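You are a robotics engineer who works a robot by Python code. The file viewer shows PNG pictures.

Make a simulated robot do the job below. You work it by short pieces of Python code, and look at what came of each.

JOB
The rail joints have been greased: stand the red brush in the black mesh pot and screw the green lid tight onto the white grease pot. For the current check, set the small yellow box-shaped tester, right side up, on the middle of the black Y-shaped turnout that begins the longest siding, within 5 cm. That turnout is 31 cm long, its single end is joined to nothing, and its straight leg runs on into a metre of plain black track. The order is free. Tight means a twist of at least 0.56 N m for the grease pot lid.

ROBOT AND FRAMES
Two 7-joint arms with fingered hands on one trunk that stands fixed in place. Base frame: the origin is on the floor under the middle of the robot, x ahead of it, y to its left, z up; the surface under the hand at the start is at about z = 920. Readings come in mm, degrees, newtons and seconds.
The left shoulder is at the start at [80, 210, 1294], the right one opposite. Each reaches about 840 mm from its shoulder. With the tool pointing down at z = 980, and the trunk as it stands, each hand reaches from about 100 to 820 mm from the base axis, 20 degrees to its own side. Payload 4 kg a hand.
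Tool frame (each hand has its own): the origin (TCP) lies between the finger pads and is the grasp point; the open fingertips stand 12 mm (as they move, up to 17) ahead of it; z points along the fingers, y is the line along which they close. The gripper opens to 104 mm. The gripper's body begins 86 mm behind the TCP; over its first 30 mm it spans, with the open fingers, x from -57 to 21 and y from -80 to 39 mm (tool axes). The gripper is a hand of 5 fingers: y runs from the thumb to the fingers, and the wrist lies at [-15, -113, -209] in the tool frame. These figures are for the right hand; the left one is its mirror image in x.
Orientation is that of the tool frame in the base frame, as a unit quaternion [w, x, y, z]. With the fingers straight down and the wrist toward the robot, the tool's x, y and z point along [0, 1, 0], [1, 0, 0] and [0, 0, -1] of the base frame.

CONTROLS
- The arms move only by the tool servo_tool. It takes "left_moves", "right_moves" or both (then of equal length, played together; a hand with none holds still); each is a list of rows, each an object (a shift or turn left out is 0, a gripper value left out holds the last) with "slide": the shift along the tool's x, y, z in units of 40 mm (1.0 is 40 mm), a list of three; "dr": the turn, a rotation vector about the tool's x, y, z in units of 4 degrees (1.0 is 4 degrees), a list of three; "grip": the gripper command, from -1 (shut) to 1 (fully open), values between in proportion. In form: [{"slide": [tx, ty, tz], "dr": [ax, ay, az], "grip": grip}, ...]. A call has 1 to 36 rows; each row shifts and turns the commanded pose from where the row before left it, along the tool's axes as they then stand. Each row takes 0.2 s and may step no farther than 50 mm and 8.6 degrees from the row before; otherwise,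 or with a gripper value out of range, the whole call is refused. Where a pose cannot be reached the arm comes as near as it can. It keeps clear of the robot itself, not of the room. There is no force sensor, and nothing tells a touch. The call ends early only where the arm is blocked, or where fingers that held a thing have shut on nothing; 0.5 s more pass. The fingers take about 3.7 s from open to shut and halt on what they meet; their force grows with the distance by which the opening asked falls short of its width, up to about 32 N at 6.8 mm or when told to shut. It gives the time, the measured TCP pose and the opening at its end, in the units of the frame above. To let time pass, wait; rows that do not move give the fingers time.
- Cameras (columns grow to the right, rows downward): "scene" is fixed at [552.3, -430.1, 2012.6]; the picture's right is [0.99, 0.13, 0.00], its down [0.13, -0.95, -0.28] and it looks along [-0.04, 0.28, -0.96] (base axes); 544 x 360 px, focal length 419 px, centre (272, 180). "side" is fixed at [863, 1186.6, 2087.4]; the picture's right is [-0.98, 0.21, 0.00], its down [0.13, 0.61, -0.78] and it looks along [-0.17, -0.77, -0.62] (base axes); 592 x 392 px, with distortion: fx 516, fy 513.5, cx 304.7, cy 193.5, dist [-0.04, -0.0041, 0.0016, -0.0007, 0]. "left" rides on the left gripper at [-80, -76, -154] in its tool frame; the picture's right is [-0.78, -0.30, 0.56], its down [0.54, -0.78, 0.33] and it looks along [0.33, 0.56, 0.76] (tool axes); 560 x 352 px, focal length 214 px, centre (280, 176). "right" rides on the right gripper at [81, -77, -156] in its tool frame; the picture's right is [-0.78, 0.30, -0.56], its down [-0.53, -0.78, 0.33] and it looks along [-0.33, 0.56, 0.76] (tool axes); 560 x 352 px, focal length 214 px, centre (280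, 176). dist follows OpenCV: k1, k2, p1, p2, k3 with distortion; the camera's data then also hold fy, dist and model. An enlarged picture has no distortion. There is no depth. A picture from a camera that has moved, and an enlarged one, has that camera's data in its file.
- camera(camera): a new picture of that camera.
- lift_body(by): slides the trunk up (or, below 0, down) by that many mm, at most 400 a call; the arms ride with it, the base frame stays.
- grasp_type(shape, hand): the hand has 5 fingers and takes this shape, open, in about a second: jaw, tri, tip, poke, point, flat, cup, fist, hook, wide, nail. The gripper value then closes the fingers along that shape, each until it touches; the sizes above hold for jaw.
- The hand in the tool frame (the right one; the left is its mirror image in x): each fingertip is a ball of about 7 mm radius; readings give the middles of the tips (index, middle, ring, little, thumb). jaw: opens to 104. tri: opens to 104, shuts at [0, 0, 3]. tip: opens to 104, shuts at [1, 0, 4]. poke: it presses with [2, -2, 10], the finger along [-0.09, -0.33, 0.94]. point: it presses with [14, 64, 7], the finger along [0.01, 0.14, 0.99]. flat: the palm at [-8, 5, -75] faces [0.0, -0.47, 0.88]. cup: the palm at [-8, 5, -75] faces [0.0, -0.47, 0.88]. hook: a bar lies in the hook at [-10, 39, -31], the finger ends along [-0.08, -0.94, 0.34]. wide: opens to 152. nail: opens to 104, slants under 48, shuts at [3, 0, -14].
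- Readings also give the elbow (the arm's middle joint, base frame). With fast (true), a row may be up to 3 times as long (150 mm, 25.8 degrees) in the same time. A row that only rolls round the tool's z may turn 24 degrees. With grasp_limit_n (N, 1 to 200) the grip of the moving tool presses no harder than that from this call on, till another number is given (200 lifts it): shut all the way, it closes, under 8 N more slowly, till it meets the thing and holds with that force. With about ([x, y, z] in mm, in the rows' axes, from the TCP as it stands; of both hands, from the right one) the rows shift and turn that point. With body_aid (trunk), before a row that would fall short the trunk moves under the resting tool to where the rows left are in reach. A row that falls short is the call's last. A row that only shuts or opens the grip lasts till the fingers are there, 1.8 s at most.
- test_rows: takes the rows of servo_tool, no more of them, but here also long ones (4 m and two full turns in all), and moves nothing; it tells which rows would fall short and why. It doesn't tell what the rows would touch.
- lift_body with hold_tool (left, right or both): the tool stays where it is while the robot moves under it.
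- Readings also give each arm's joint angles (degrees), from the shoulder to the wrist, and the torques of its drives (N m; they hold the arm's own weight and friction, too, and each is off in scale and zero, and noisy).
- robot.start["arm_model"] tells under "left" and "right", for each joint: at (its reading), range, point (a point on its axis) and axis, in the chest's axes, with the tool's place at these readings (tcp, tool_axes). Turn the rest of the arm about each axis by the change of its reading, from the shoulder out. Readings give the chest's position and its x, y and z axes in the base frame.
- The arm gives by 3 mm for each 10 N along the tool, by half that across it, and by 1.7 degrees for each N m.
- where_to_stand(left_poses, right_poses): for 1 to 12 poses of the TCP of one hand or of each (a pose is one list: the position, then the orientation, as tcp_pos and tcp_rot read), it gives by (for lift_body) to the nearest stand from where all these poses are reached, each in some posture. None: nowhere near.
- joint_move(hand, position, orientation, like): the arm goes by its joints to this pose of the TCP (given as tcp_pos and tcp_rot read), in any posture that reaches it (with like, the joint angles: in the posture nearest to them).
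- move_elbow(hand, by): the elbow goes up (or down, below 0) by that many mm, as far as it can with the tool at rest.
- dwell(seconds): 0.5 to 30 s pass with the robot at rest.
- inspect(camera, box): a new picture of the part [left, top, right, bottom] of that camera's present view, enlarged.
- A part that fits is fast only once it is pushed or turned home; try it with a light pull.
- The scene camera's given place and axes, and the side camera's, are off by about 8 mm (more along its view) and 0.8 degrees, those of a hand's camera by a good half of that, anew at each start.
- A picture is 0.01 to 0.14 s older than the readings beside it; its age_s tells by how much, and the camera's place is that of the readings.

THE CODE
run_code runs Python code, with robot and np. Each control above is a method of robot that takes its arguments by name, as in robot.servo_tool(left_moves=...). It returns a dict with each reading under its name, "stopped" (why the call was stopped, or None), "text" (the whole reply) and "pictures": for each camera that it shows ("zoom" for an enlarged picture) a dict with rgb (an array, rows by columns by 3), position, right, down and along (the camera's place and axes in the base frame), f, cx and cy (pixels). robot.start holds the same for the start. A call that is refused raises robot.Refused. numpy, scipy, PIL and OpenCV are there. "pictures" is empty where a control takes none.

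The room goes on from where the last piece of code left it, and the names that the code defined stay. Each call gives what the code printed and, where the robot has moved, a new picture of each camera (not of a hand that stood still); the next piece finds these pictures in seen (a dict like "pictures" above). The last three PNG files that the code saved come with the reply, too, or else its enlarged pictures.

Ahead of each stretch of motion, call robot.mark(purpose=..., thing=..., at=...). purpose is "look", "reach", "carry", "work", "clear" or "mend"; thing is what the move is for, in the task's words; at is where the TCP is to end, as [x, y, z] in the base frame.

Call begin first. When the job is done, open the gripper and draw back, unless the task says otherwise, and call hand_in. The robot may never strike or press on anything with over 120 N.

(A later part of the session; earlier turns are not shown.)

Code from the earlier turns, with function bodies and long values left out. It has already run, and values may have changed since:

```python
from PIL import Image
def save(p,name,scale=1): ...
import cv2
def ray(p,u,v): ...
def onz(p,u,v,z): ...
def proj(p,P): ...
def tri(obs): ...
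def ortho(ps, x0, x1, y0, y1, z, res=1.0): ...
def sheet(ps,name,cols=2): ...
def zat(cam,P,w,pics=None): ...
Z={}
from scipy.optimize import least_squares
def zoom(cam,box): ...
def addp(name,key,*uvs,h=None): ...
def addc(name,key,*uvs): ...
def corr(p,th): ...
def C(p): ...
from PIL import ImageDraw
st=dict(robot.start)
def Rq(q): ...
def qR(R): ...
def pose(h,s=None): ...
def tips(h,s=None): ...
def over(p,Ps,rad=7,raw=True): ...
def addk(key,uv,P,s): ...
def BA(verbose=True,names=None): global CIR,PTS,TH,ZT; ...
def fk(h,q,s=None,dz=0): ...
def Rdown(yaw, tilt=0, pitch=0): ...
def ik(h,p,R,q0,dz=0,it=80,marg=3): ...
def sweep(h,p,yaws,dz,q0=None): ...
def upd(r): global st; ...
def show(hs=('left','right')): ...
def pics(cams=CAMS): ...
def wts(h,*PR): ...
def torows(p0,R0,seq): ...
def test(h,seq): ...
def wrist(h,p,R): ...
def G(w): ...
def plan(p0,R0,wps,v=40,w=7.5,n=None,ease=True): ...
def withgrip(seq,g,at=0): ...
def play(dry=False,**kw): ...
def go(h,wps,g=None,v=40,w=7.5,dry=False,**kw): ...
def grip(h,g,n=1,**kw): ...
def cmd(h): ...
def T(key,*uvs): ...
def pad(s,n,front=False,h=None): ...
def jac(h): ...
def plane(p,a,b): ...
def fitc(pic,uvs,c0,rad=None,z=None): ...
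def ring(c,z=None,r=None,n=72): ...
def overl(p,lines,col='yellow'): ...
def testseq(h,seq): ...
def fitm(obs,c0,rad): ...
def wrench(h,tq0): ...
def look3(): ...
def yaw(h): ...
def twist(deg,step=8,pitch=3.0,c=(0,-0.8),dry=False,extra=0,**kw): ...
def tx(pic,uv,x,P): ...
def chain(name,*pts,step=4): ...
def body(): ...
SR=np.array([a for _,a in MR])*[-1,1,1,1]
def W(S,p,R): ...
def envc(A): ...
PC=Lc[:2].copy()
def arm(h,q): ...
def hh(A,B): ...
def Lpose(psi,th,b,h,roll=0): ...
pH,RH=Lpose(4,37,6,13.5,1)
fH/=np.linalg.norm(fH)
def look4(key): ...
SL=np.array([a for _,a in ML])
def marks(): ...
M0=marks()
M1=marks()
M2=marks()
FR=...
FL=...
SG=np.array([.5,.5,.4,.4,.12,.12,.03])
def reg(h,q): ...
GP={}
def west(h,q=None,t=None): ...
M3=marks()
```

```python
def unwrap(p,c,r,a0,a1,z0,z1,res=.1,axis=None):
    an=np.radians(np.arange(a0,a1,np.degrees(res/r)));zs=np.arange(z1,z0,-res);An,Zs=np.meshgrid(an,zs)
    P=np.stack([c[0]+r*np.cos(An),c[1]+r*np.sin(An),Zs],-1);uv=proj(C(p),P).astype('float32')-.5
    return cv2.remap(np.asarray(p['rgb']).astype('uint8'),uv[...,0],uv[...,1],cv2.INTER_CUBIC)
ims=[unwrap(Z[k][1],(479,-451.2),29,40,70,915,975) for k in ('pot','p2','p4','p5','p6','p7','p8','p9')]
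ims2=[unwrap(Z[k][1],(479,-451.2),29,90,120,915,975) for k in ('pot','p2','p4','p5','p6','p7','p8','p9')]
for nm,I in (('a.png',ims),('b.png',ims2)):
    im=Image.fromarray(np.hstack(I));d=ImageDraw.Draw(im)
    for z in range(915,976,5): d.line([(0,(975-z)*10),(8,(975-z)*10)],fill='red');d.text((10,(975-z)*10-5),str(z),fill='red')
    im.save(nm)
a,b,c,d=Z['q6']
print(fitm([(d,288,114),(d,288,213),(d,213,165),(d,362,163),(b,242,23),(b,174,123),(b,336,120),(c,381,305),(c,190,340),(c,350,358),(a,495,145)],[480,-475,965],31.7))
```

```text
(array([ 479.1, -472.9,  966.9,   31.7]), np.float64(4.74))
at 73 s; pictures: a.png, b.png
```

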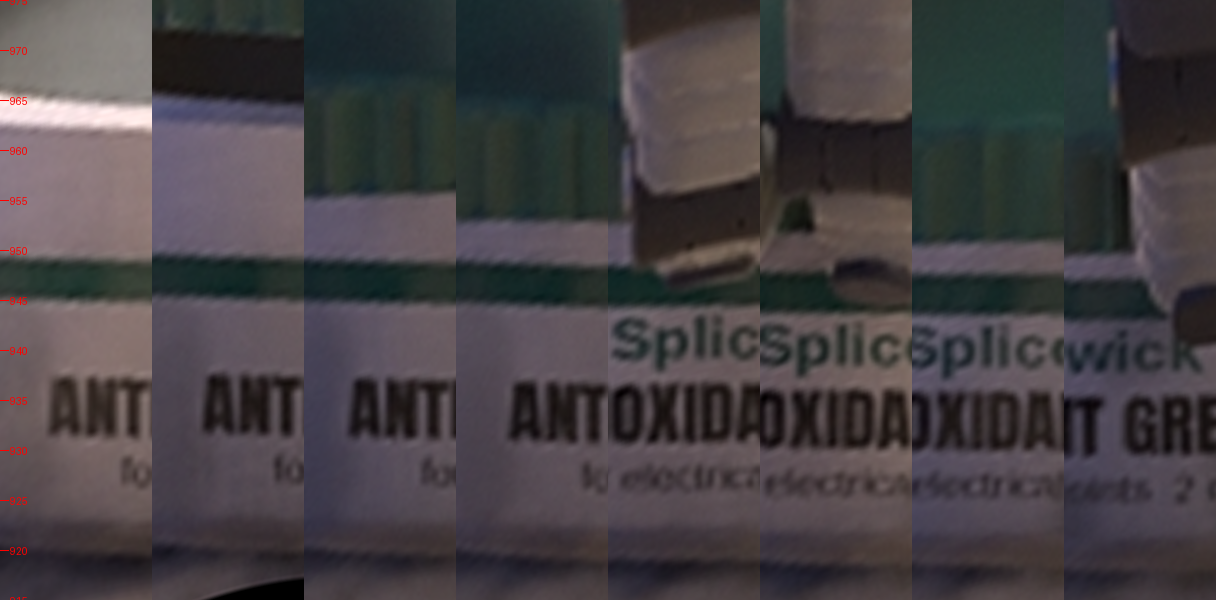

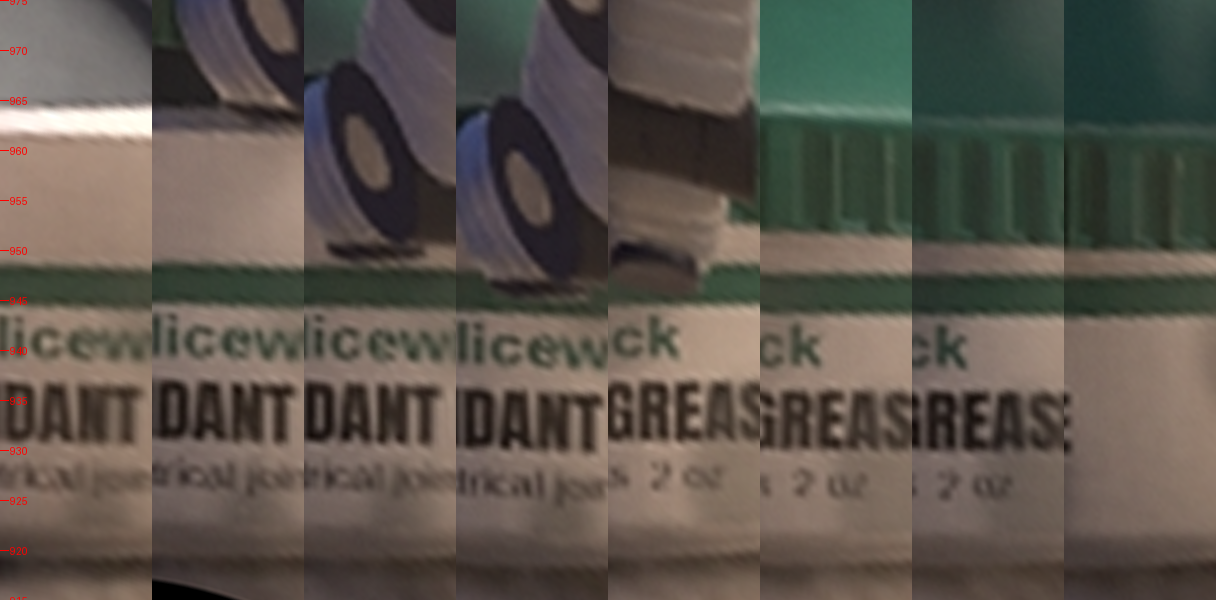

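```python
pl,Rl=pose('left')
robot.mark(purpose='mend',thing='white grease pot',at=list(pl+[-2,4,2]))
play(left=[(pl+[-1,2,1],RH,G(76)),(pl+[-2,4,2],RH,None),(pl+[-2,4,2],RH,G(76))])
if st['left_width']<70: grip('left',G(76))
show();print(west('right'),west('left'))
def look4(key,c=None):
    pics(); c=PC if c is None else c
    Z[key]=[zat('left',[*c,945],190),zat('right',[*c,945],240),zat('scene',[*c,950],70),zat('side',[*c,950],60)]
    sheet(Z[key],'l2.png')
look4('q7',[479,-465])
```

```text
left rows 3 at [ 477.8 -438.4  935.6] err [-2.3 -3.   0.9] [-0.05  0.02 -0.34] w 78.0
t 74.1 stopped None chest [3.8, -3.2, 1183.8]
left [477.8, -438.4, 935.6] [0.331, 0.615, 0.65, -0.3] w 78.0 tip 
 tips [[-0.4, 44.7, 4.5], [8.7, -3.7, -47.0], [24.7, -7.5, -54.4], [35.8, -9.2, -61.0], [-0.3, -45.9, 2.8]] 
 q [-45.0, 69.6, -68.9, 32.7, 10.3, -37.8, 126.2] tq [0.92, 16.64, 2.27, 2.28, -0.34, -0.24, -0.09] elbow [289.0, 26.6, 1071.9]
right [478.7, -460.1, 965.9] [0.008, 0.836, -0.549, 0.01] w 47.6 tri 
 tips [[6.8, 35.9, 4.5], [-10.1, 28.9, 3.6], [-25.4, -4.5, -66.5], [-37.1, -6.0, -70.4], [23.1, -32.7, 1.7]] 
 q [42.9, 101.0, -116.8, 50.7, 101.2, -111.3, 158.1] tq [-0.79, 14.2, 3.77, -2.15, -0.35, -1.0, -0.09] elbow [281.6, -423.6, 1248.3]
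(array([ 0.06,  0.43, -0.32, -0.03,  0.18, -0.08]), np.float64(0.12)) (array([ 0.11,  1.84, -1.97,  0.03,  0.08,  0.15]), np.float64(0.26))
at 74 s; pictures: scene, left, side, l2.png
```

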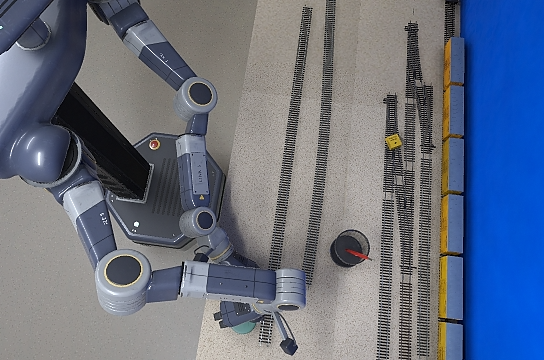

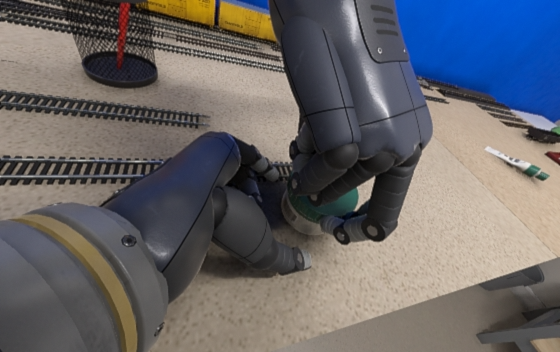

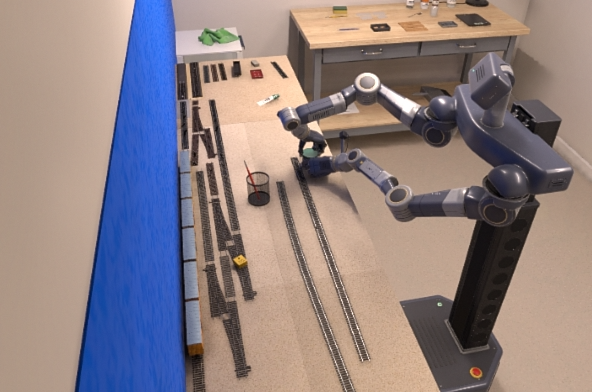

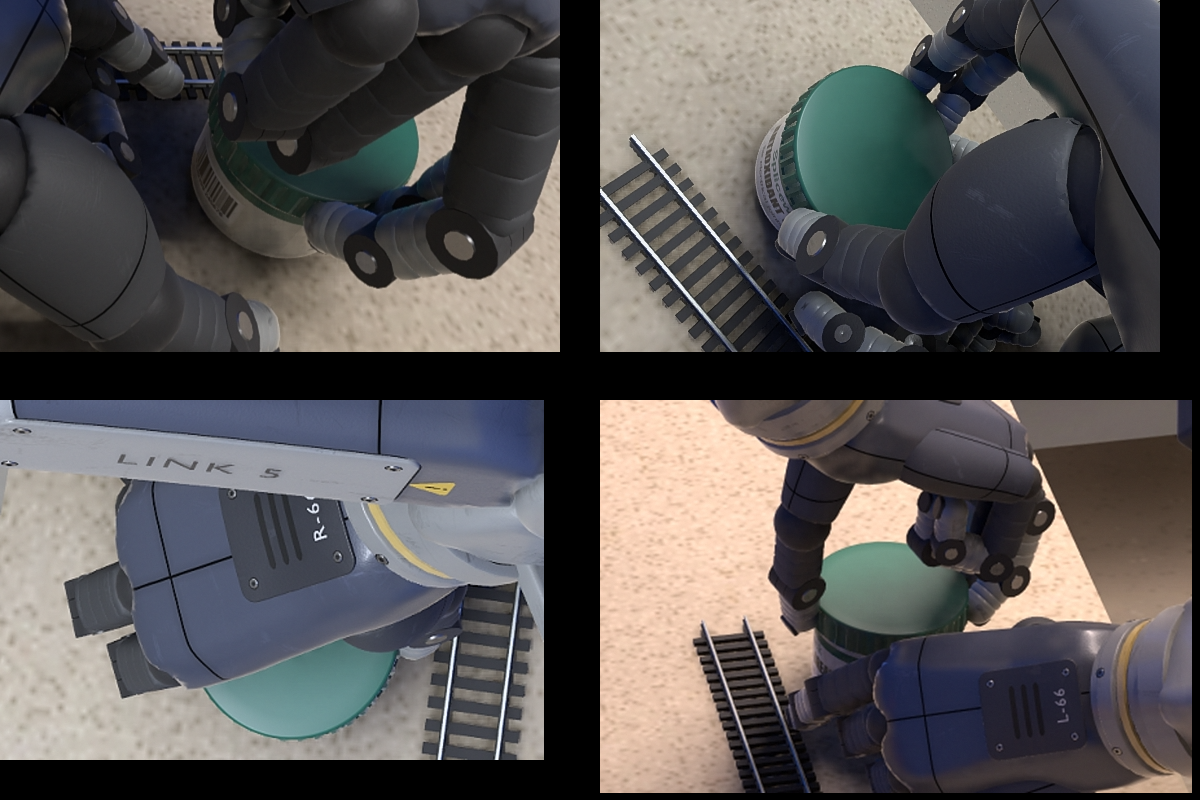

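```python
def fitt(obs,c0,rad=31.5):
    def f(x):
        n=np.array([np.radians(x[3]),np.radians(x[4]),1]);r=[]
        for p,u,v in obs:
            o,d=ray(C(p),u,v);P=o+d*((x[:3]-o)@n)/(d@n);r.append(np.linalg.norm(P-x[:3])-rad)
        return r+[x[3]/10,x[4]/10]
    s=least_squares(f,np.array([*c0[:3],0,0.]));return s.x.round(1),np.abs(s.fun).max().round(2)
a,b,c,d=Z['q7']
print(fitt([(d,292,143),(d,292,234),(d,218,195),(d,367,190),(b,262,66),(b,200,155),(b,352,160),(c,394,262),(c,207,290),(c,295,339),(c,360,315),(c,245,328),(a,418,143),(a,350,203)],[480,-470,965]))
print(fitt([(d,292,143),(d,292,234),(d,218,195),(d,367,190),(c,394,262),(c,207,290),(c,295,339),(c,360,315),(c,245,328)],[480,-470,965]))
print(tips('right')[[0,1,4]].round(1),tips('left')[[0,4]].round(1))
```

```text
(array([ 481.5, -470.7,  966.8,   -2.7,    3.8]), np.float64(2.55))
(array([ 481.3, -470.1,  966.4,   -6.7,    3.4]), np.float64(0.8))
[[ 448.5 -480.7  961.7]
 [ 448.2 -462.4  962.1]
 [ 517.9 -468.3  964.7]] [[ 522.7 -439.4  934. ]
 [ 432.2 -443.7  933.4]]
at 74 s; pictures: none, as the robot has not moved
```

```python
pr,Rr=pose('right');yw=yaw('right')
robot.mark(purpose='mend',thing='green lid',at=list(pr+[0,-2,-2]))
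play(right=[(pr+[0,-1,-2],Rdown(yw),None),(pr+[0,-1,-2],Rdown(yw),G(82))])
show();print(west('right'),west('left'))
look4('q8',[479,-465])
```

```text
right rows 2 at [ 478.1 -461.4  962.9] err [-0.6 -0.3 -1. ] [ 0.1  -0.06 -0.14] w 80.2
t 75.8 stopped None chest [4.1, -3.2, 1183.8]
left [478.8, -437.8, 935.4] [0.332, 0.615, 0.649, -0.301] w 76.8 tip 
 tips [[-0.4, 44.7, 4.5], [8.7, -3.7, -47.0], [24.7, -7.5, -54.4], [35.7, -7.2, -61.8], [-0.3, -45.9, 2.8]] 
 q [-44.8, 69.6, -68.9, 32.8, 10.1, -37.5, 126.4] tq [0.51, 15.71, 1.91, 3.19, -0.24, 0.2, -0.05] elbow [292.8, 29.3, 1072.4]
right [478.1, -461.4, 962.9] [-0.001, 0.835, -0.55, 0.0] w 80.2 tri 
 tips [[8.2, 48.0, 3.8], [-9.1, 48.1, 4.0], [-25.2, -6.0, -57.4], [-36.7, -8.0, -63.0], [0.9, -48.6, 3.1]] 
 q [43.1, 100.5, -116.5, 49.4, 101.5, -111.6, 156.4] tq [-0.52, 14.26, 3.91, -2.02, -0.34, -0.97, -0.16] elbow [281.8, -425.3, 1243.3]
(array([-0.17,  0.23, -0.3 ,  0.04,  0.12, -0.  ]), np.float64(0.12)) (array([-0.88,  2.  , -2.78, -0.31,  0.03, -0.08]), np.float64(0.26))
at 76 s; pictures: scene, right, side, l2.png
```

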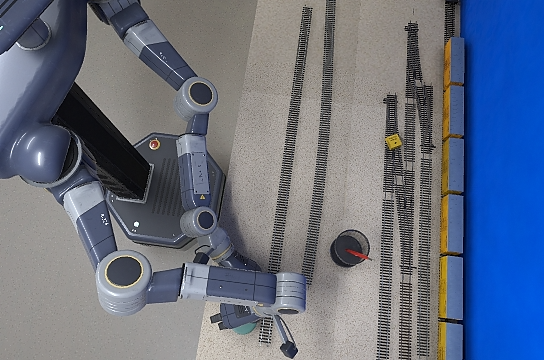

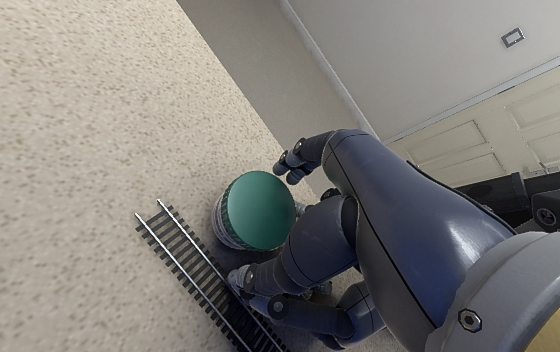

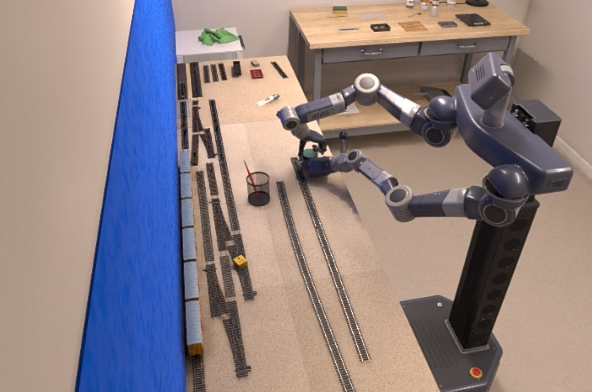

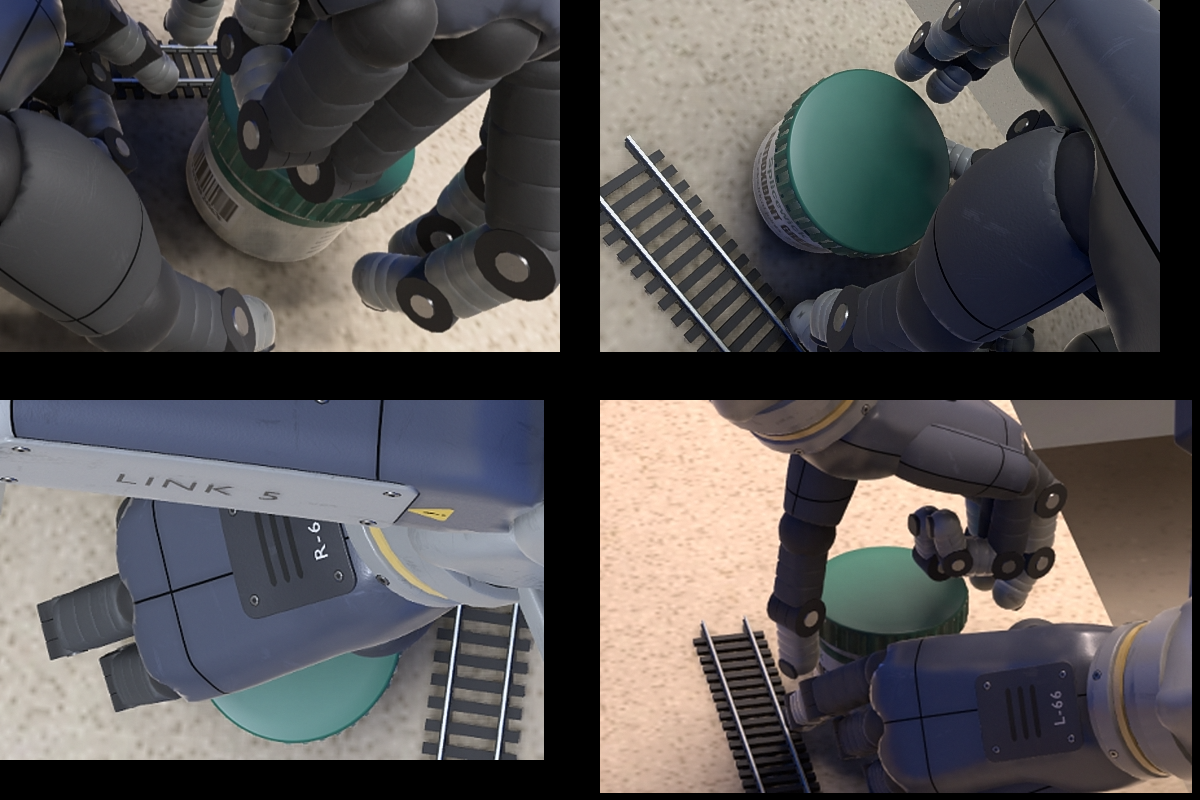

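```python
a,b,c,d=Z['q8']
X,e=fitm([(d,293,146),(d,293,218),(d,367,184),(c,396,260),(c,213,296),(c,300,341),(c,365,319),(c,248,329)],[480,-470,965],31.5);print(X,e)
X2,e=fitm([(b,258,69),(b,188,160),(b,349,175),(b,278,254),(b,212,226),(b,325,107)],[480,-470,965],31.5);pr,Rr=pose('right');print(X2,e,Rr.T@(X2[:3]-pr))
pb=Z['p9'][0];X3,e=fitm([(pb,215,186),(pb,284,96),(pb,372,180),(pb,243,255),(pb,349,128)],[480,-451,965],31.5);print('centred ref',Rdown(-109.8).T@(X3[:3]-[479.7,-451.7,963.8]),e)
pl,Rl=pose('left');tm=tips('left')[[0,4]].mean(0);print(tm)
for bb in (0,2,4):
    PC=tm[:2]+bb*fH[:2];A=W(SL,pl,Rl)
    print(bb,envc(A),[(y,)+hh(A,W(SR,np.array([*PC,963.5]),Rdown(y))) for y in (-155,-160,-165,-170,-180,-185,-190)])
```

```text
[ 482.8 -470.4  969.1   31.5] 5.23
[ 484.  -474.   965.9   31.5] 0.62 [13.90249268 -0.45076111 -3.01454999]
centred ref [ 0.66614984  0.07902148 -0.7       ] 0.19
[ 478.43096268 -440.96276934  933.48539782]
0 [1.8, 9.0, -1.6, -1.1] [(-155, -4.1, 'index', 'thumb'), (-160, -1.9, 'index', 'thumb'), (-165, 0.1, 'index', 'thumb'), (-170, 2.5, 'index', 'thumb'), (-180, 0.3, 'thumb', 'middle'), (-185, -1.1, 'thumb', 'middle'), (-190, -2.6, 'thumb', 'middle')]
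2 [1.8, 9.0, 0.4, -0.1] [(-155, -2.6, 'index', 'thumb'), (-160, -0.7, 'index', 'thumb'), (-165, 1.6, 'index', 'thumb'), (-170, 3.8, 'index', 'thumb'), (-180, 1.5, 'thumb', 'middle'), (-185, 0.1, 'thumb', 'middle'), (-190, -1.3, 'thumb', 'middle')]
4 [1.8, 9.0, 2.4, 1.2] [(-155, -1.3, 'index', 'thumb'), (-160, 0.7, 'index', 'thumb'), (-165, 2.9, 'index', 'thumb'), (-170, 5.2, 'index', 'thumb'), (-180, 2.7, 'thumb', 'middle'), (-185, 1.4, 'thumb', 'middle'), (-190, -0.2, 'thumb', 'middle')]
at 76 s; pictures: none, as the robot has not moved
```

```python
pr,Rr=pose('right');pc=pr+Rr@[12.4,0.5,0];R2=Rdown(-162)
robot.mark(purpose='mend',thing='green lid',at=list(pc))
s=plan(pr,Rr,[(pc,R2)],v=6);s.append((pc,R2,-1))
play(right=s,grasp_limit_n=18)
show(['right']);print(west('right'))
assert 48<st['right_width']<62 and abs(st['right_fingertips'][4][0])<5
tg=np.array([*(tm[:2]+7*fH[:2]),0]);d=tg-[483,-472.8,0];print(d)
pr,Rr=pose('right')
robot.mark(purpose='mend',thing='white grease pot',at=list(pr+d))
go('right',[(pr+d+[0,0,.5],Rr)],v=7)
PC=tg[:2]
show();print(west('right'),west('left'))
look4('q9')
```

```text
right rows 6 at [ 484.2 -473.9  963.8] err [ 1.7 -0.9  0.9] [0.   0.   0.39] w 55.0
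t 78.7 stopped None chest [4.0, -3.3, 1183.8]
right [484.2, -473.9, 963.8] [0.0, 0.811, -0.585, 0.0] w 55.0 tri 
 tips [[9.1, 34.8, 3.6], [-8.8, 35.6, 4.3], [-23.7, -6.5, -59.5], [-36.2, -8.2, -66.4], [-1.0, -35.1, 2.8]] 
 q [41.2, 98.8, -116.6, 41.7, 101.5, -113.7, 155.9] tq [-0.49, 15.59, 3.27, -2.05, -0.3, -0.96, -0.14] elbow [292.1, -419.7, 1236.3]
(array([-0.09,  0.28,  0.73,  0.07,  0.03, -0.03]), np.float64(0.11))
[-3.9889571  24.86130728  0.        ]
right rows 6 at [ 479.3 -446.7  964.6] err [-0.9  2.3  0.3] [-0.07 -0.09  0.  ] w 53.8
t 80.2 stopped None chest [3.8, -3.0, 1183.8]
left [478.2, -438.0, 937.2] [0.332, 0.614, 0.65, -0.3] w 76.8 tip 
 tips [[-0.4, 44.7, 4.5], [8.7, -3.7, -47.0], [25.4, -7.9, -55.4], [36.8, -8.0, -61.2], [-0.3, -45.9, 2.8]] 
 q [-44.7, 69.5, -68.9, 32.9, 10.0, -37.7, 126.5] tq [0.15, 16.31, 2.43, 2.04, -0.46, 0.01, -0.04] elbow [292.8, 29.3, 1072.4]
right [479.3, -446.7, 964.6] [0.0, 0.811, -0.585, 0.001] w 53.8 tri 
 tips [[9.1, 34.8, 3.6], [-8.8, 35.6, 4.3], [-24.8, -4.1, -65.3], [-36.4, -5.8, -70.4], [1.3, -35.2, 3.3]] 
 q [41.1, 100.6, -118.0, 47.4, 105.6, -112.7, 161.2] tq [-0.43, 13.62, 3.25, -1.49, 0.19, -0.73, -0.1] elbow [289.2, -414.2, 1247.1]
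(array([-0.75,  1.09, -2.7 ,  0.09, -0.03, -0.15]), np.float64(0.12)) (array([ 1.88, -3.19, -3.92,  0.01, -0.08,  0.38]), np.float64(0.26))
at 80 s; pictures: scene, right, side, l2.png
```

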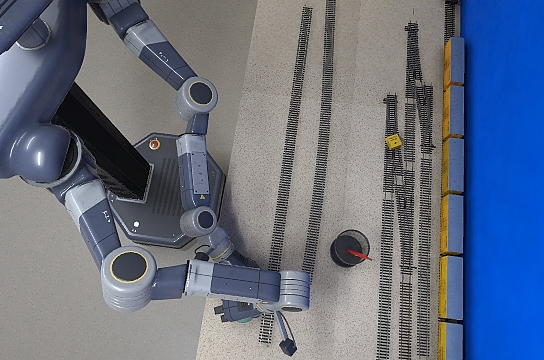

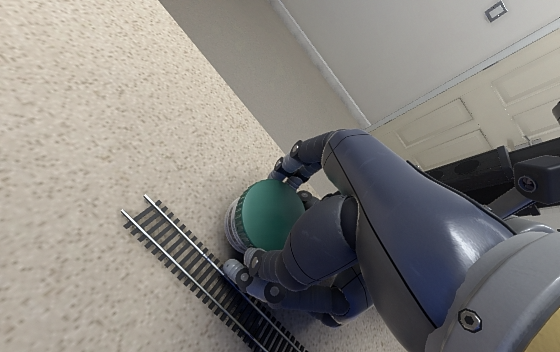

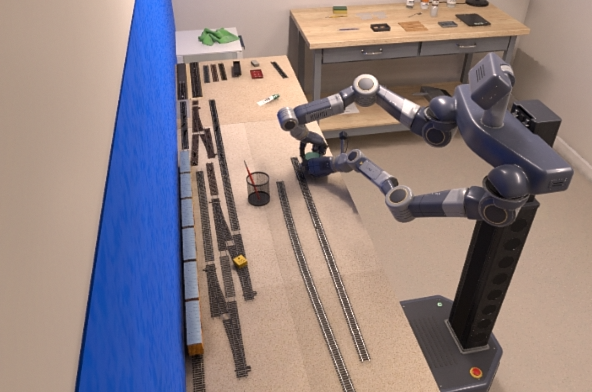

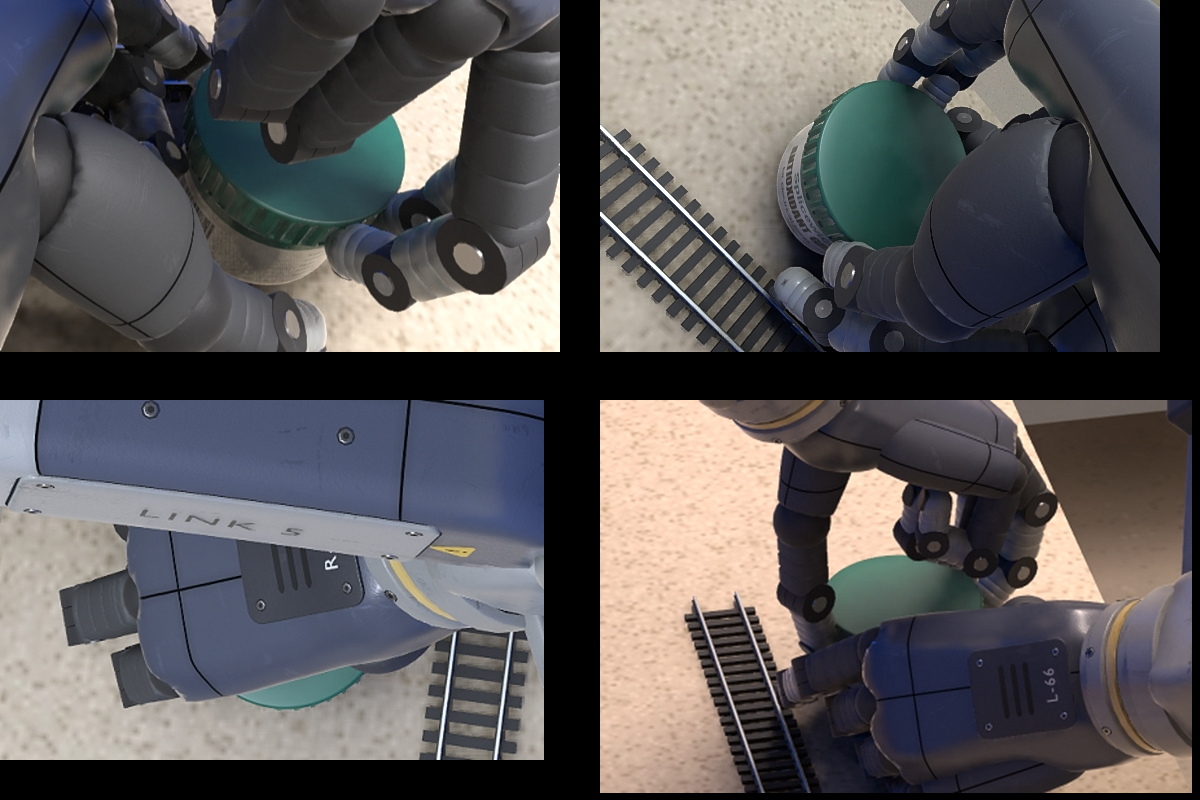

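```python
pl,Rl=pose('left')
play(left=[(pl+[0,0,-1],Rl,None),(pl+[0,0,-1],Rl,-1)],grasp_limit_n=2)
if st['left_width']>59.5: grip('left',-1,n=3)
show(['left'])
look4('q10')
```

```text
left rows 2 at [ 479.5 -436.6  933.8] err [ 1.3  1.4 -2.4] [ 0.   -0.07 -0.14] w 48.9
t 82.2 stopped None chest [4.0, -3.0, 1183.8]
left [479.5, -436.6, 933.8] [0.332, 0.615, 0.649, -0.3] w 48.9 tip 
 tips [[0.2, 30.3, 4.5], [8.9, -3.2, -50.5], [24.7, -6.7, -57.0], [35.9, -7.7, -64.0], [-0.3, -36.1, 3.8]] 
 q [-44.6, 69.4, -68.9, 32.9, 10.0, -37.5, 126.2] tq [-0.26, 14.65, 1.91, 3.28, -0.12, 0.09, -0.06] elbow [292.3, 30.0, 1069.6]
at 82 s; pictures: scene, left, side, l2.png
```

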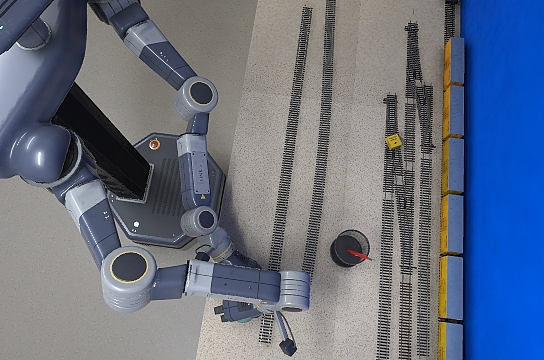

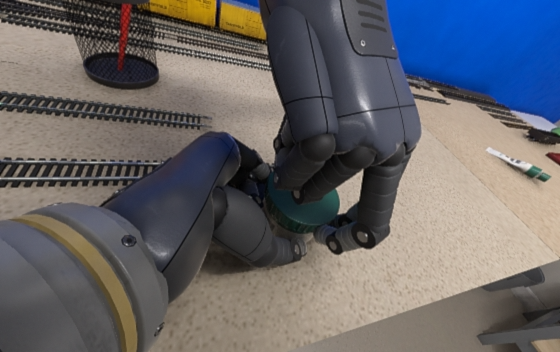

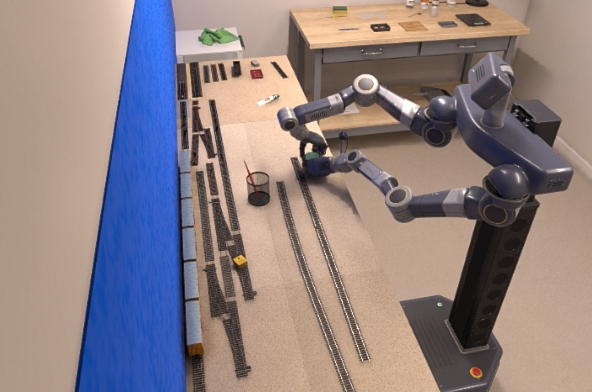

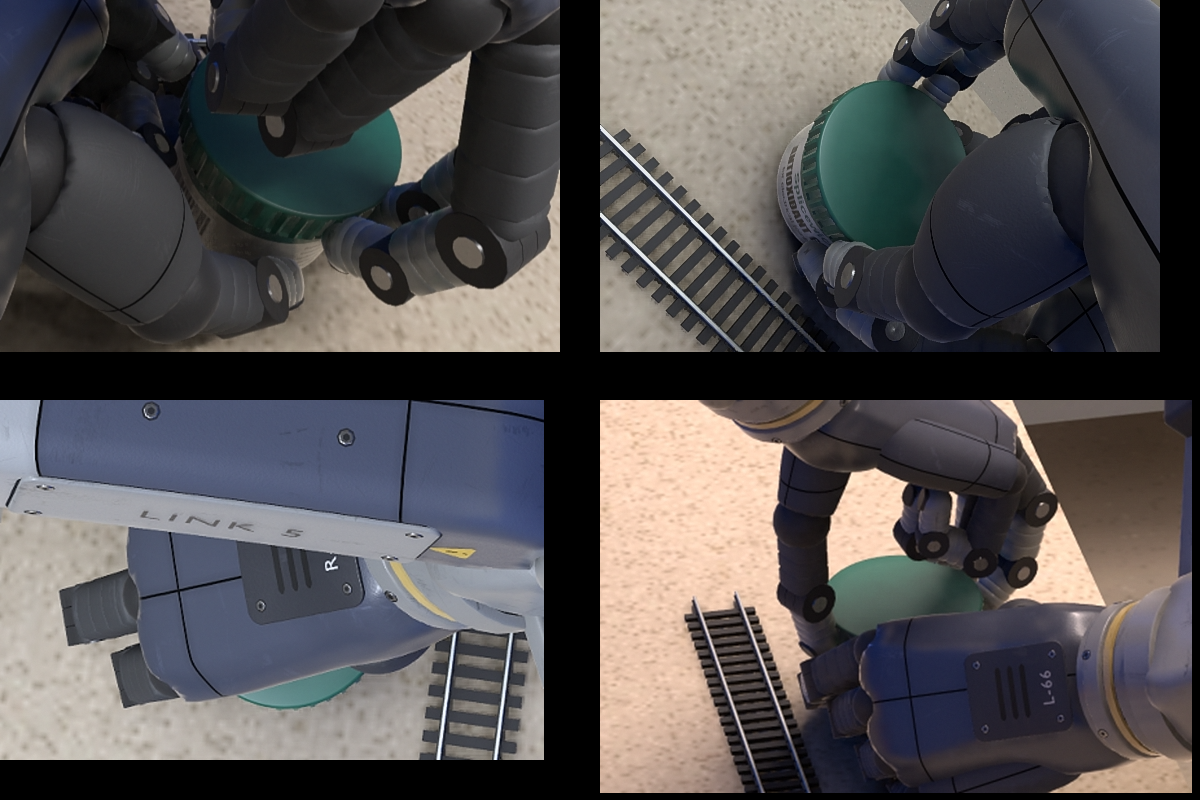

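```python
a,b=Z['q10'][:2];pl,Rl=pose('left');tm=tips('left')[[0,4]].mean(0);print(tm)
uv=[(401,155),(315,217),(191,120),(232,185),(375,203)]
for z in (963,965,967): X,e=fitc(a,uv,[479,-447,z,31.5],rad=31.5,z=z);print(z,X,e,'b',((X[:2]-tm[:2])@fH[:2]).round(1))
print(fitm([(a,u,v) for u,v in uv],[479,-447,965],31.5))
pr,Rr=pose('right');print('index tip from right cam',onz(C(b),213,256,932)-pr,'thumb IP',onz(C(b),356,135,950)-pr, (pl+Rl@[-8,-42,-16])-tm)
a3=Z['q3'][0];X,e=fitc(a3,[(275,20),(177,120),(305,222),(220,190),(380,197)],[479,-450,965,31.5],rad=31.5,z=965);print('first try b',X,e,(X[:2]-[479.8,-447.1])@fH[:2])
```

```text
[ 476.86458661 -440.12517131  931.29744861]
963 [ 481.5 -448.7  963.    31.5] 1.47 b 8.9
965 [ 480.6 -447.5  965.    31.5] 1.08 b 7.7
967 [ 479.8 -446.3  967.    31.5] 0.7 b 6.4
(array([ 478.7, -444.6,  969.8,   31.5]), np.float64(0.61))
index tip from right cam [ 30.69028238   4.33552769 -32.6       ] thumb IP [-43.39720012  14.53026789 -14.6       ] [-40.08223778   8.84423298  17.69826989]
first try b [ 482.4 -448.8  965.    31.5] 1.08 1.909611188120484
at 82 s; pictures: none, as the robot has not moved
```

```python
robot.mark(purpose='work',thing='white grease pot',at=list(pl+8*fH))
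r=upd(robot.servo_tool(right_moves=[{'slide':[0,0,2/40],'grip':-1},{'slide':[0,0,2/40]},{'slide':[0,0,2/40]},{'slide':[0,0,2/40]}],grasp_limit_n=28))
print(west('right'),st['left_fingertips'])
pl,Rl=pose('left');d=8*fH-2.5*Rl[:,1]
play(left=[(pl+d*a,Rl,None) for a in (.25,.5,.75,1)])
show();print(west('right'),west('left'))
look4('q11')
```

```text
(array([  0.08,   0.22, -14.97,   0.03,   0.08,  -0.03]), np.float64(0.12)) [[0.2, 30.3, 4.5], [8.6, -3.1, -51.3], [25.5, -5.9, -58.8], [36.5, -7.0, -65.4], [-0.4, -36.0, 3.1]]
left rows 4 at [ 478.6 -439.1  934.8] err [1.8 5.2 0.2] [ 0.33 -0.17  0.37] w 49.7
t 84.2 stopped None chest [2.3, 0.3, 1184.1]
left [478.6, -439.1, 934.8] [0.332, 0.614, 0.651, -0.297] w 49.7 tip 
 tips [[0.3, 30.9, 3.8], [8.6, -3.1, -51.3], [25.5, -5.9, -58.8], [36.5, -7.0, -65.4], [1.4, -35.5, 2.7]] 
 q [-46.6, 70.2, -68.4, 29.5, 10.4, -36.6, 125.9] tq [-3.39, 16.82, 2.07, 3.39, 0.06, 1.12, -0.01] elbow [285.5, 20.1, 1075.3]
right [478.9, -448.9, 962.1] [0.001, 0.81, -0.586, 0.002] w 50.4 tri 
 tips [[9.0, 33.3, 4.0], [-8.7, 36.4, 2.7], [-24.8, -4.1, -65.3], [-36.4, -5.8, -70.4], [-0.2, -35.7, 3.8]] 
 q [41.2, 100.1, -117.9, 46.9, 105.1, -112.6, 160.9] tq [-0.36, 8.07, 2.53, -0.2, 0.8, 0.41, -0.29] elbow [287.9, -417.5, 1243.8]
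(array([ -1.07,   1.29, -14.45,   0.1 ,  -0.05,  -0.07]), np.float64(0.12)) (array([ 0.97, -9.69, -5.16,  0.13,  0.12,  0.26]), np.float64(0.26))
at 84 s; pictures: scene, right, left, side, l2.png
```

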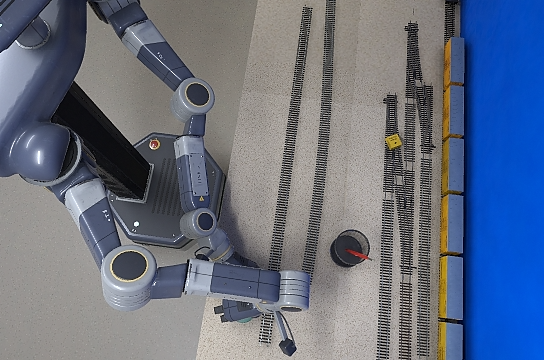

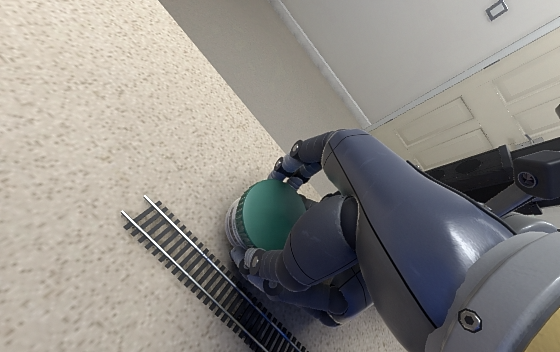

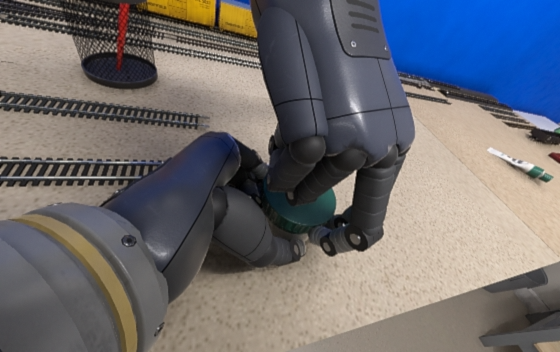

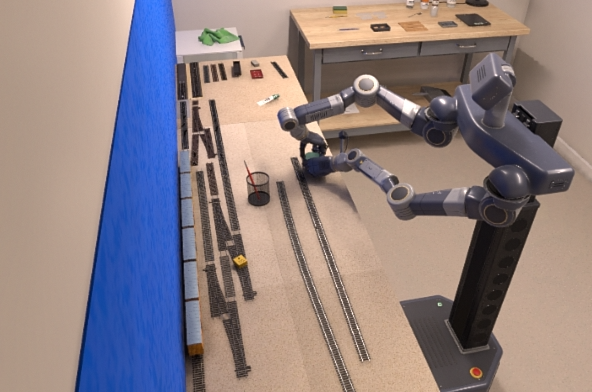

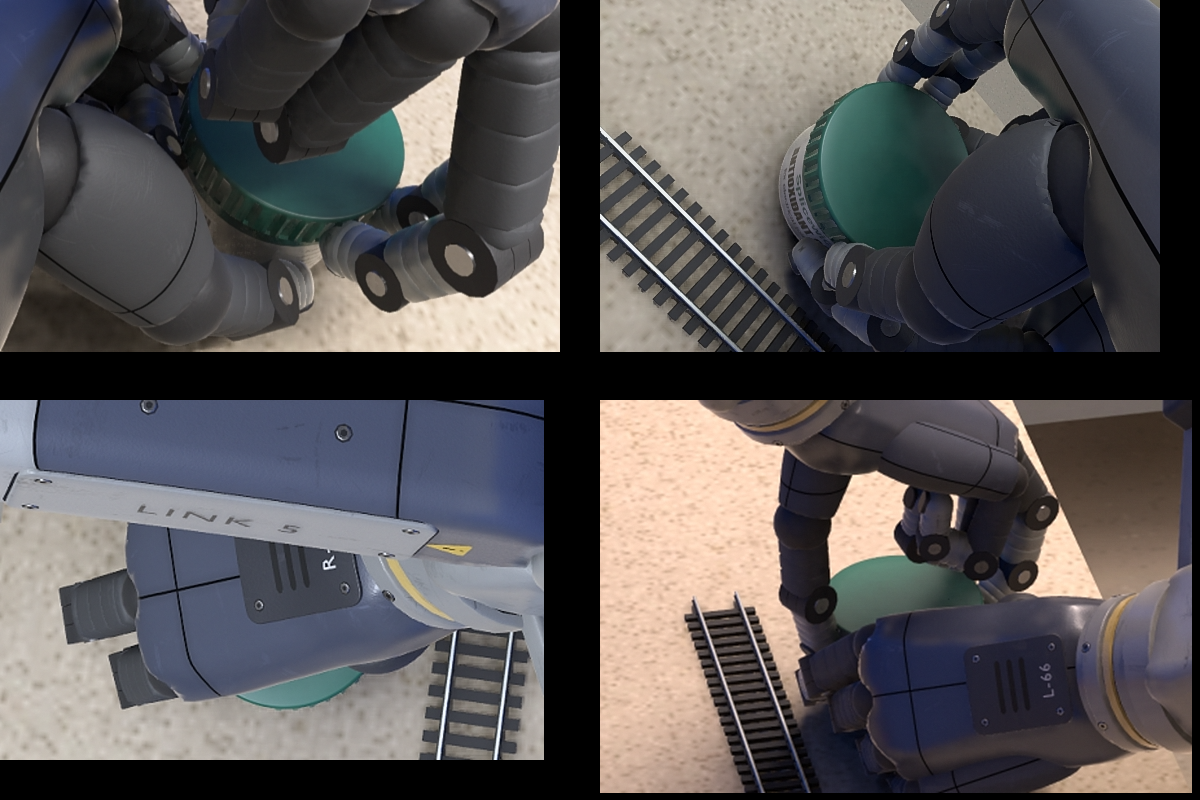

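```python
r=upd(robot.servo_tool(left_moves=[{'grip':-1}]+[{'slide':[0,0,0]}]*4,grasp_limit_n=28))
show();print(west('right'),west('left'))
look4('q12')
def marks():
    return [zoom('left',[255,185,355,247.9]),zoom('right',[180,180,300,255.4])]
M4=marks();sheet(M4,'a.png')
twist(27,step=3,pitch=0,dry=True)
```

```text
t 85.6 stopped None chest [2.2, -0.6, 1183.4]
left [479.2, -442.1, 934.0] [0.332, 0.616, 0.65, -0.298] w 40.7 tip 
 tips [[0.0, 28.9, 4.2], [8.9, -2.3, -58.9], [24.9, -5.1, -64.9], [35.6, -4.8, -70.0], [0.9, -33.7, 2.9]] 
 q [-46.5, 70.1, -68.3, 29.6, 10.5, -36.3, 125.7] tq [-2.21, 16.51, 2.05, 3.92, -0.02, 0.82, 0.02] elbow [285.5, 20.1, 1075.3]
right [479.2, -449.4, 961.5] [0.002, 0.808, -0.589, 0.002] w 50.2 tri 
 tips [[9.5, 34.8, 4.5], [-9.3, 35.9, 4.0], [-24.8, -4.1, -65.3], [-36.4, -5.8, -70.4], [0.6, -34.4, 3.5]] 
 q [41.1, 100.1, -117.9, 46.8, 105.1, -112.7, 161.3] tq [-0.84, 8.28, 2.19, 0.6, 1.01, 0.6, -0.3] elbow [290.8, -415.6, 1244.0]
(array([ -1.25,   2.55, -15.1 ,  -0.03,  -0.17,   0.  ]), np.float64(0.12)) (array([-1.32, -3.77, -3.36, -0.1 ,  0.06,  0.19]), np.float64(0.26))
every row is in reach
right fingertips at the last pose, as now bent (base frame): [[443.0, -451.0, 951.0], [445.0, -433.0, 951.0], [487.0, -423.0, 1021.0], [491.0, -412.0, 1026.0], [513.0, -454.0, 952.0]]
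at 86 s; pictures: scene, left, side, l2.png, a.png
```

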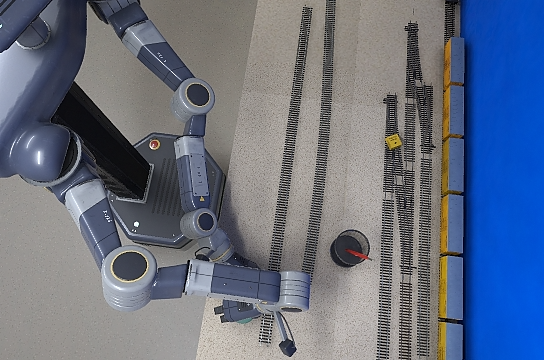

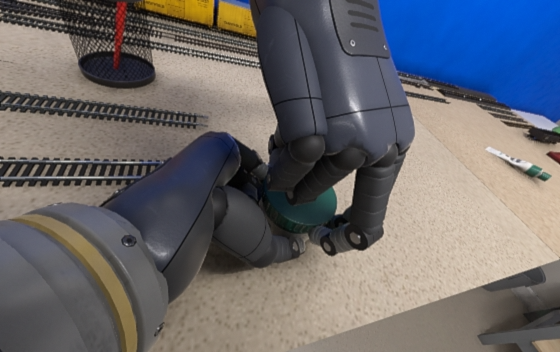

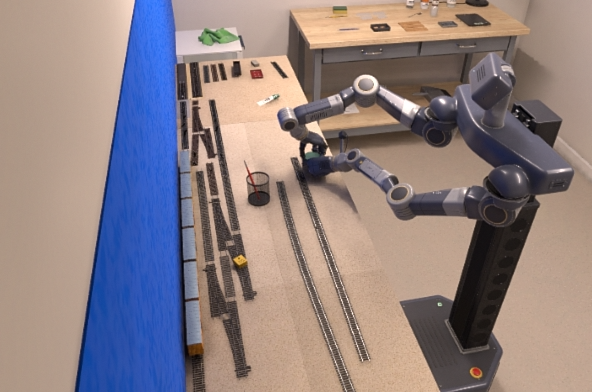

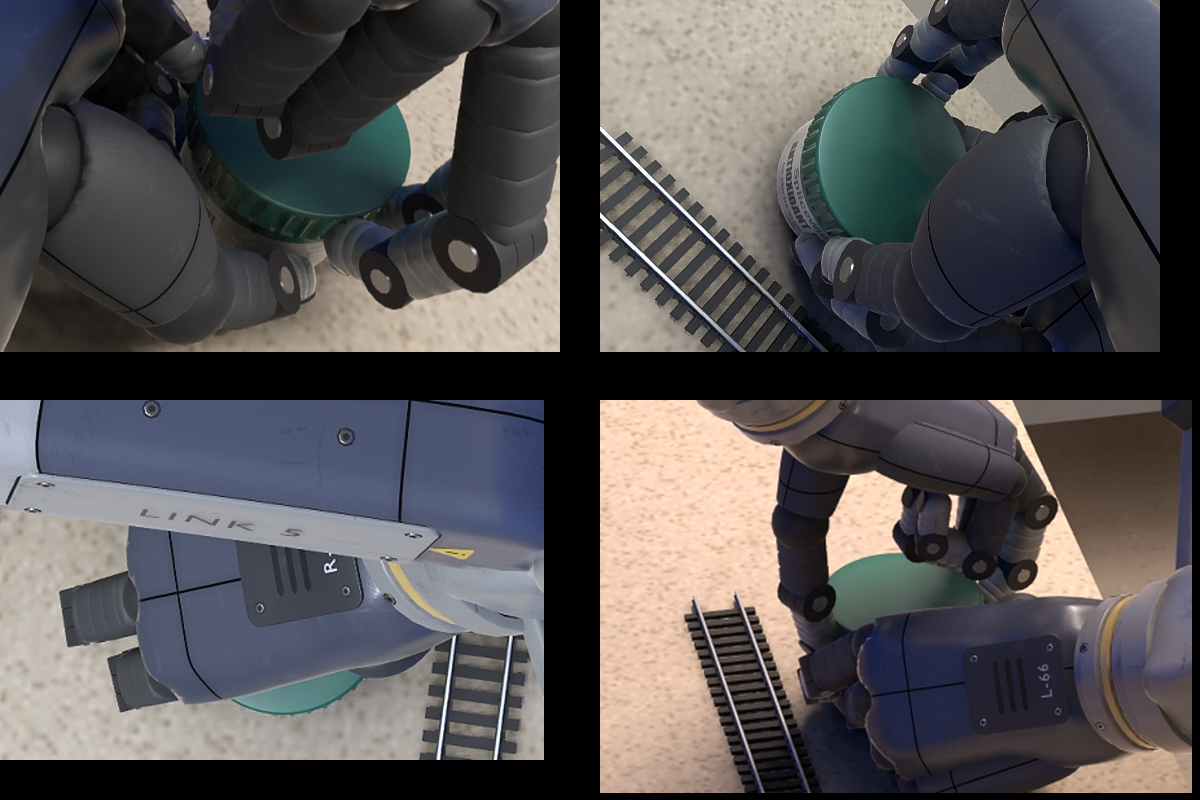

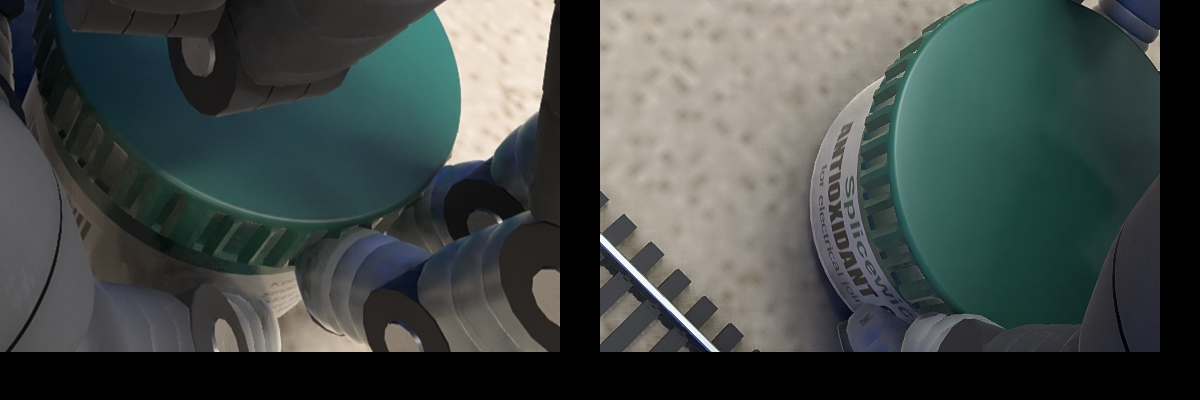

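```python
a,b=Z['q12'][:2];PL=pose('left');PR=pose('right');pl,Rl=PL;tm=tips('left')[[0,4]].mean(0)
X,e=fitc(M4[0],[(461,100),(315,221),(150,155),(70,50),(400,205),(432,10)],[479,-447,965,31.5],rad=31.5,z=965);print(X,e,'b',((X[:2]-tm[:2])@fH[:2]).round(1))
X0,e=fitc(M0[0],[(320,291),(85,120),(170,235),(420,258),(70,75)],[479,-447,965,31.5],rad=31.5,z=965.9);print(X0,e,'b first',((X0[:2]-[479.8,-447.1])@fH[:2]).round(1))
print('L th IP',tx(a,(286,282),-8,PL),'L idx PIP',tx(a,(162,85),-8,PL),'R mid DIP',tx(a,(378,279),-16.5,PR),'R mid PIP',tx(a,(461,255),-17,PR),'R mid tip',tx(a,(345,250),-9,PR))
ML=body()+chain('index',(0,29,4,6.7),(0,36.5,-8,7.3),(-1,39.5,-31.5,7.8),(-8,27,-72,9))+chain('thumb',(1,-33.5,3,7.3),(0,-41,-16,8.3),(0,-43,-51,11),(0,-39,-79,15))+chain('middle',(11,29,-73,9),(11,20,-30,8),(10,-3,-38,7.5),(9,-3,-59,7))
NL=np.array([n for n,_ in ML]);SL=np.array([a for _,a in ML])
for bb in (5,2,0,-2):
    PC=tm[:2]+bb*fH[:2];A=W(SL,pl,Rl)
    print(bb,envc(A),[(y,)+hh(A,W(SR,np.array([*PC,962.5]),Rdown(y)))[:2] for y in (-162,-170,-175,-180,-185)])
PC=X[:2].copy()
```

```text
[ 481.6 -451.6  965.    31.5] 0.48 b 7.1
[ 482.1 -451.1  965.    31.5] 0.63 b first 4.2
L th IP (array([ -8., -37., -15.]), np.float64(0.274)) L idx PIP (array([ -8.,  14., -46.]), np.float64(0.269)) R mid DIP (array([-16.,  47., -12.]), np.float64(0.243)) R mid PIP (array([-17.,  54., -39.]), np.float64(0.209)) R mid tip (array([-9., 35.,  3.]), np.float64(0.271))
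5 [0.7, 10.2, 5.6, 3.7] [(-162, 3.5, 'index'), (-170, 6.7, 'index'), (-175, 5.1, 'thumb'), (-180, 3.5, 'thumb'), (-185, 2.2, 'thumb')]
2 [0.7, 10.2, 2.7, 1.2] [(-162, 1.7, 'index'), (-170, 4.8, 'index'), (-175, 3.2, 'thumb'), (-180, 1.7, 'thumb'), (-185, 0.2, 'thumb')]
0 [0.7, 10.2, 0.8, -0.4] [(-162, 0.4, 'index'), (-170, 3.5, 'index'), (-175, 1.9, 'thumb'), (-180, 0.5, 'thumb'), (-185, -0.9, 'thumb')]
-2 [0.7, 10.2, -1.1, -1.8] [(-162, -0.9, 'index'), (-170, 2.3, 'index'), (-175, 0.8, 'thumb'), (-180, -0.8, 'thumb'), (-185, -2.3, 'thumb')]
at 86 s; pictures: none, as the robot has not moved
```

```python
pl,Rl=pose('left');d=5*fH-1*Rl[:,1]+[0,0,.3]
robot.mark(purpose='mend',thing='white grease pot',at=list(pl+d))
play(left=[(pl,Rl,G(56)),(pl+d*.5,Rl,None),(pl+d,Rl,None)],grasp_limit_n=28)
show();print(west('right'),west('left'))
look4('q13')
M5=marks();sheet(M4+M5,'a.png')
```

```text
left rows 3 at [ 479.5 -445.6  935.2] err [0.9 1.5 0.9] [0.06 0.07 0.69] w 57.3
t 87.3 stopped None chest [1.5, 0.8, 1184.3]
left [479.5, -445.6, 935.2] [0.333, 0.612, 0.654, -0.296] w 57.3 tip 
 tips [[0.2, 35.3, 3.7], [8.6, -4.8, -49.6], [25.6, -8.1, -54.4], [36.9, -8.9, -58.1], [0.1, -35.9, 2.8]] 
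 q [-48.3, 70.8, -68.0, 27.0, 10.4, -36.1, 126.2] tq [-2.31, 17.66, 1.79, 3.45, -0.38, 1.48, 0.05] elbow [279.6, 13.5, 1078.1]
right [480.6, -450.2, 962.0] [0.005, 0.809, -0.588, 0.004] w 49.6 tri 
 tips [[9.5, 34.8, 4.5], [-9.3, 35.9, 4.0], [-24.8, -4.1, -65.3], [-36.4, -5.8, -70.4], [1.4, -35.0, 2.7]] 
 q [41.0, 100.0, -118.0, 46.4, 104.9, -112.6, 161.1] tq [-3.15, 7.06, 3.23, 0.57, 1.64, -0.09, -0.42] elbow [290.8, -415.6, 1244.0]
(array([ -1.2 ,   6.34, -14.06,  -0.21,   0.24,  -0.06]), np.float64(0.12)) (array([  3.51, -11.56,  -5.18,  -0.15,  -0.12,   0.15]), np.float64(0.27))
at 87 s; pictures: scene, left, side, l2.png, a.png
```

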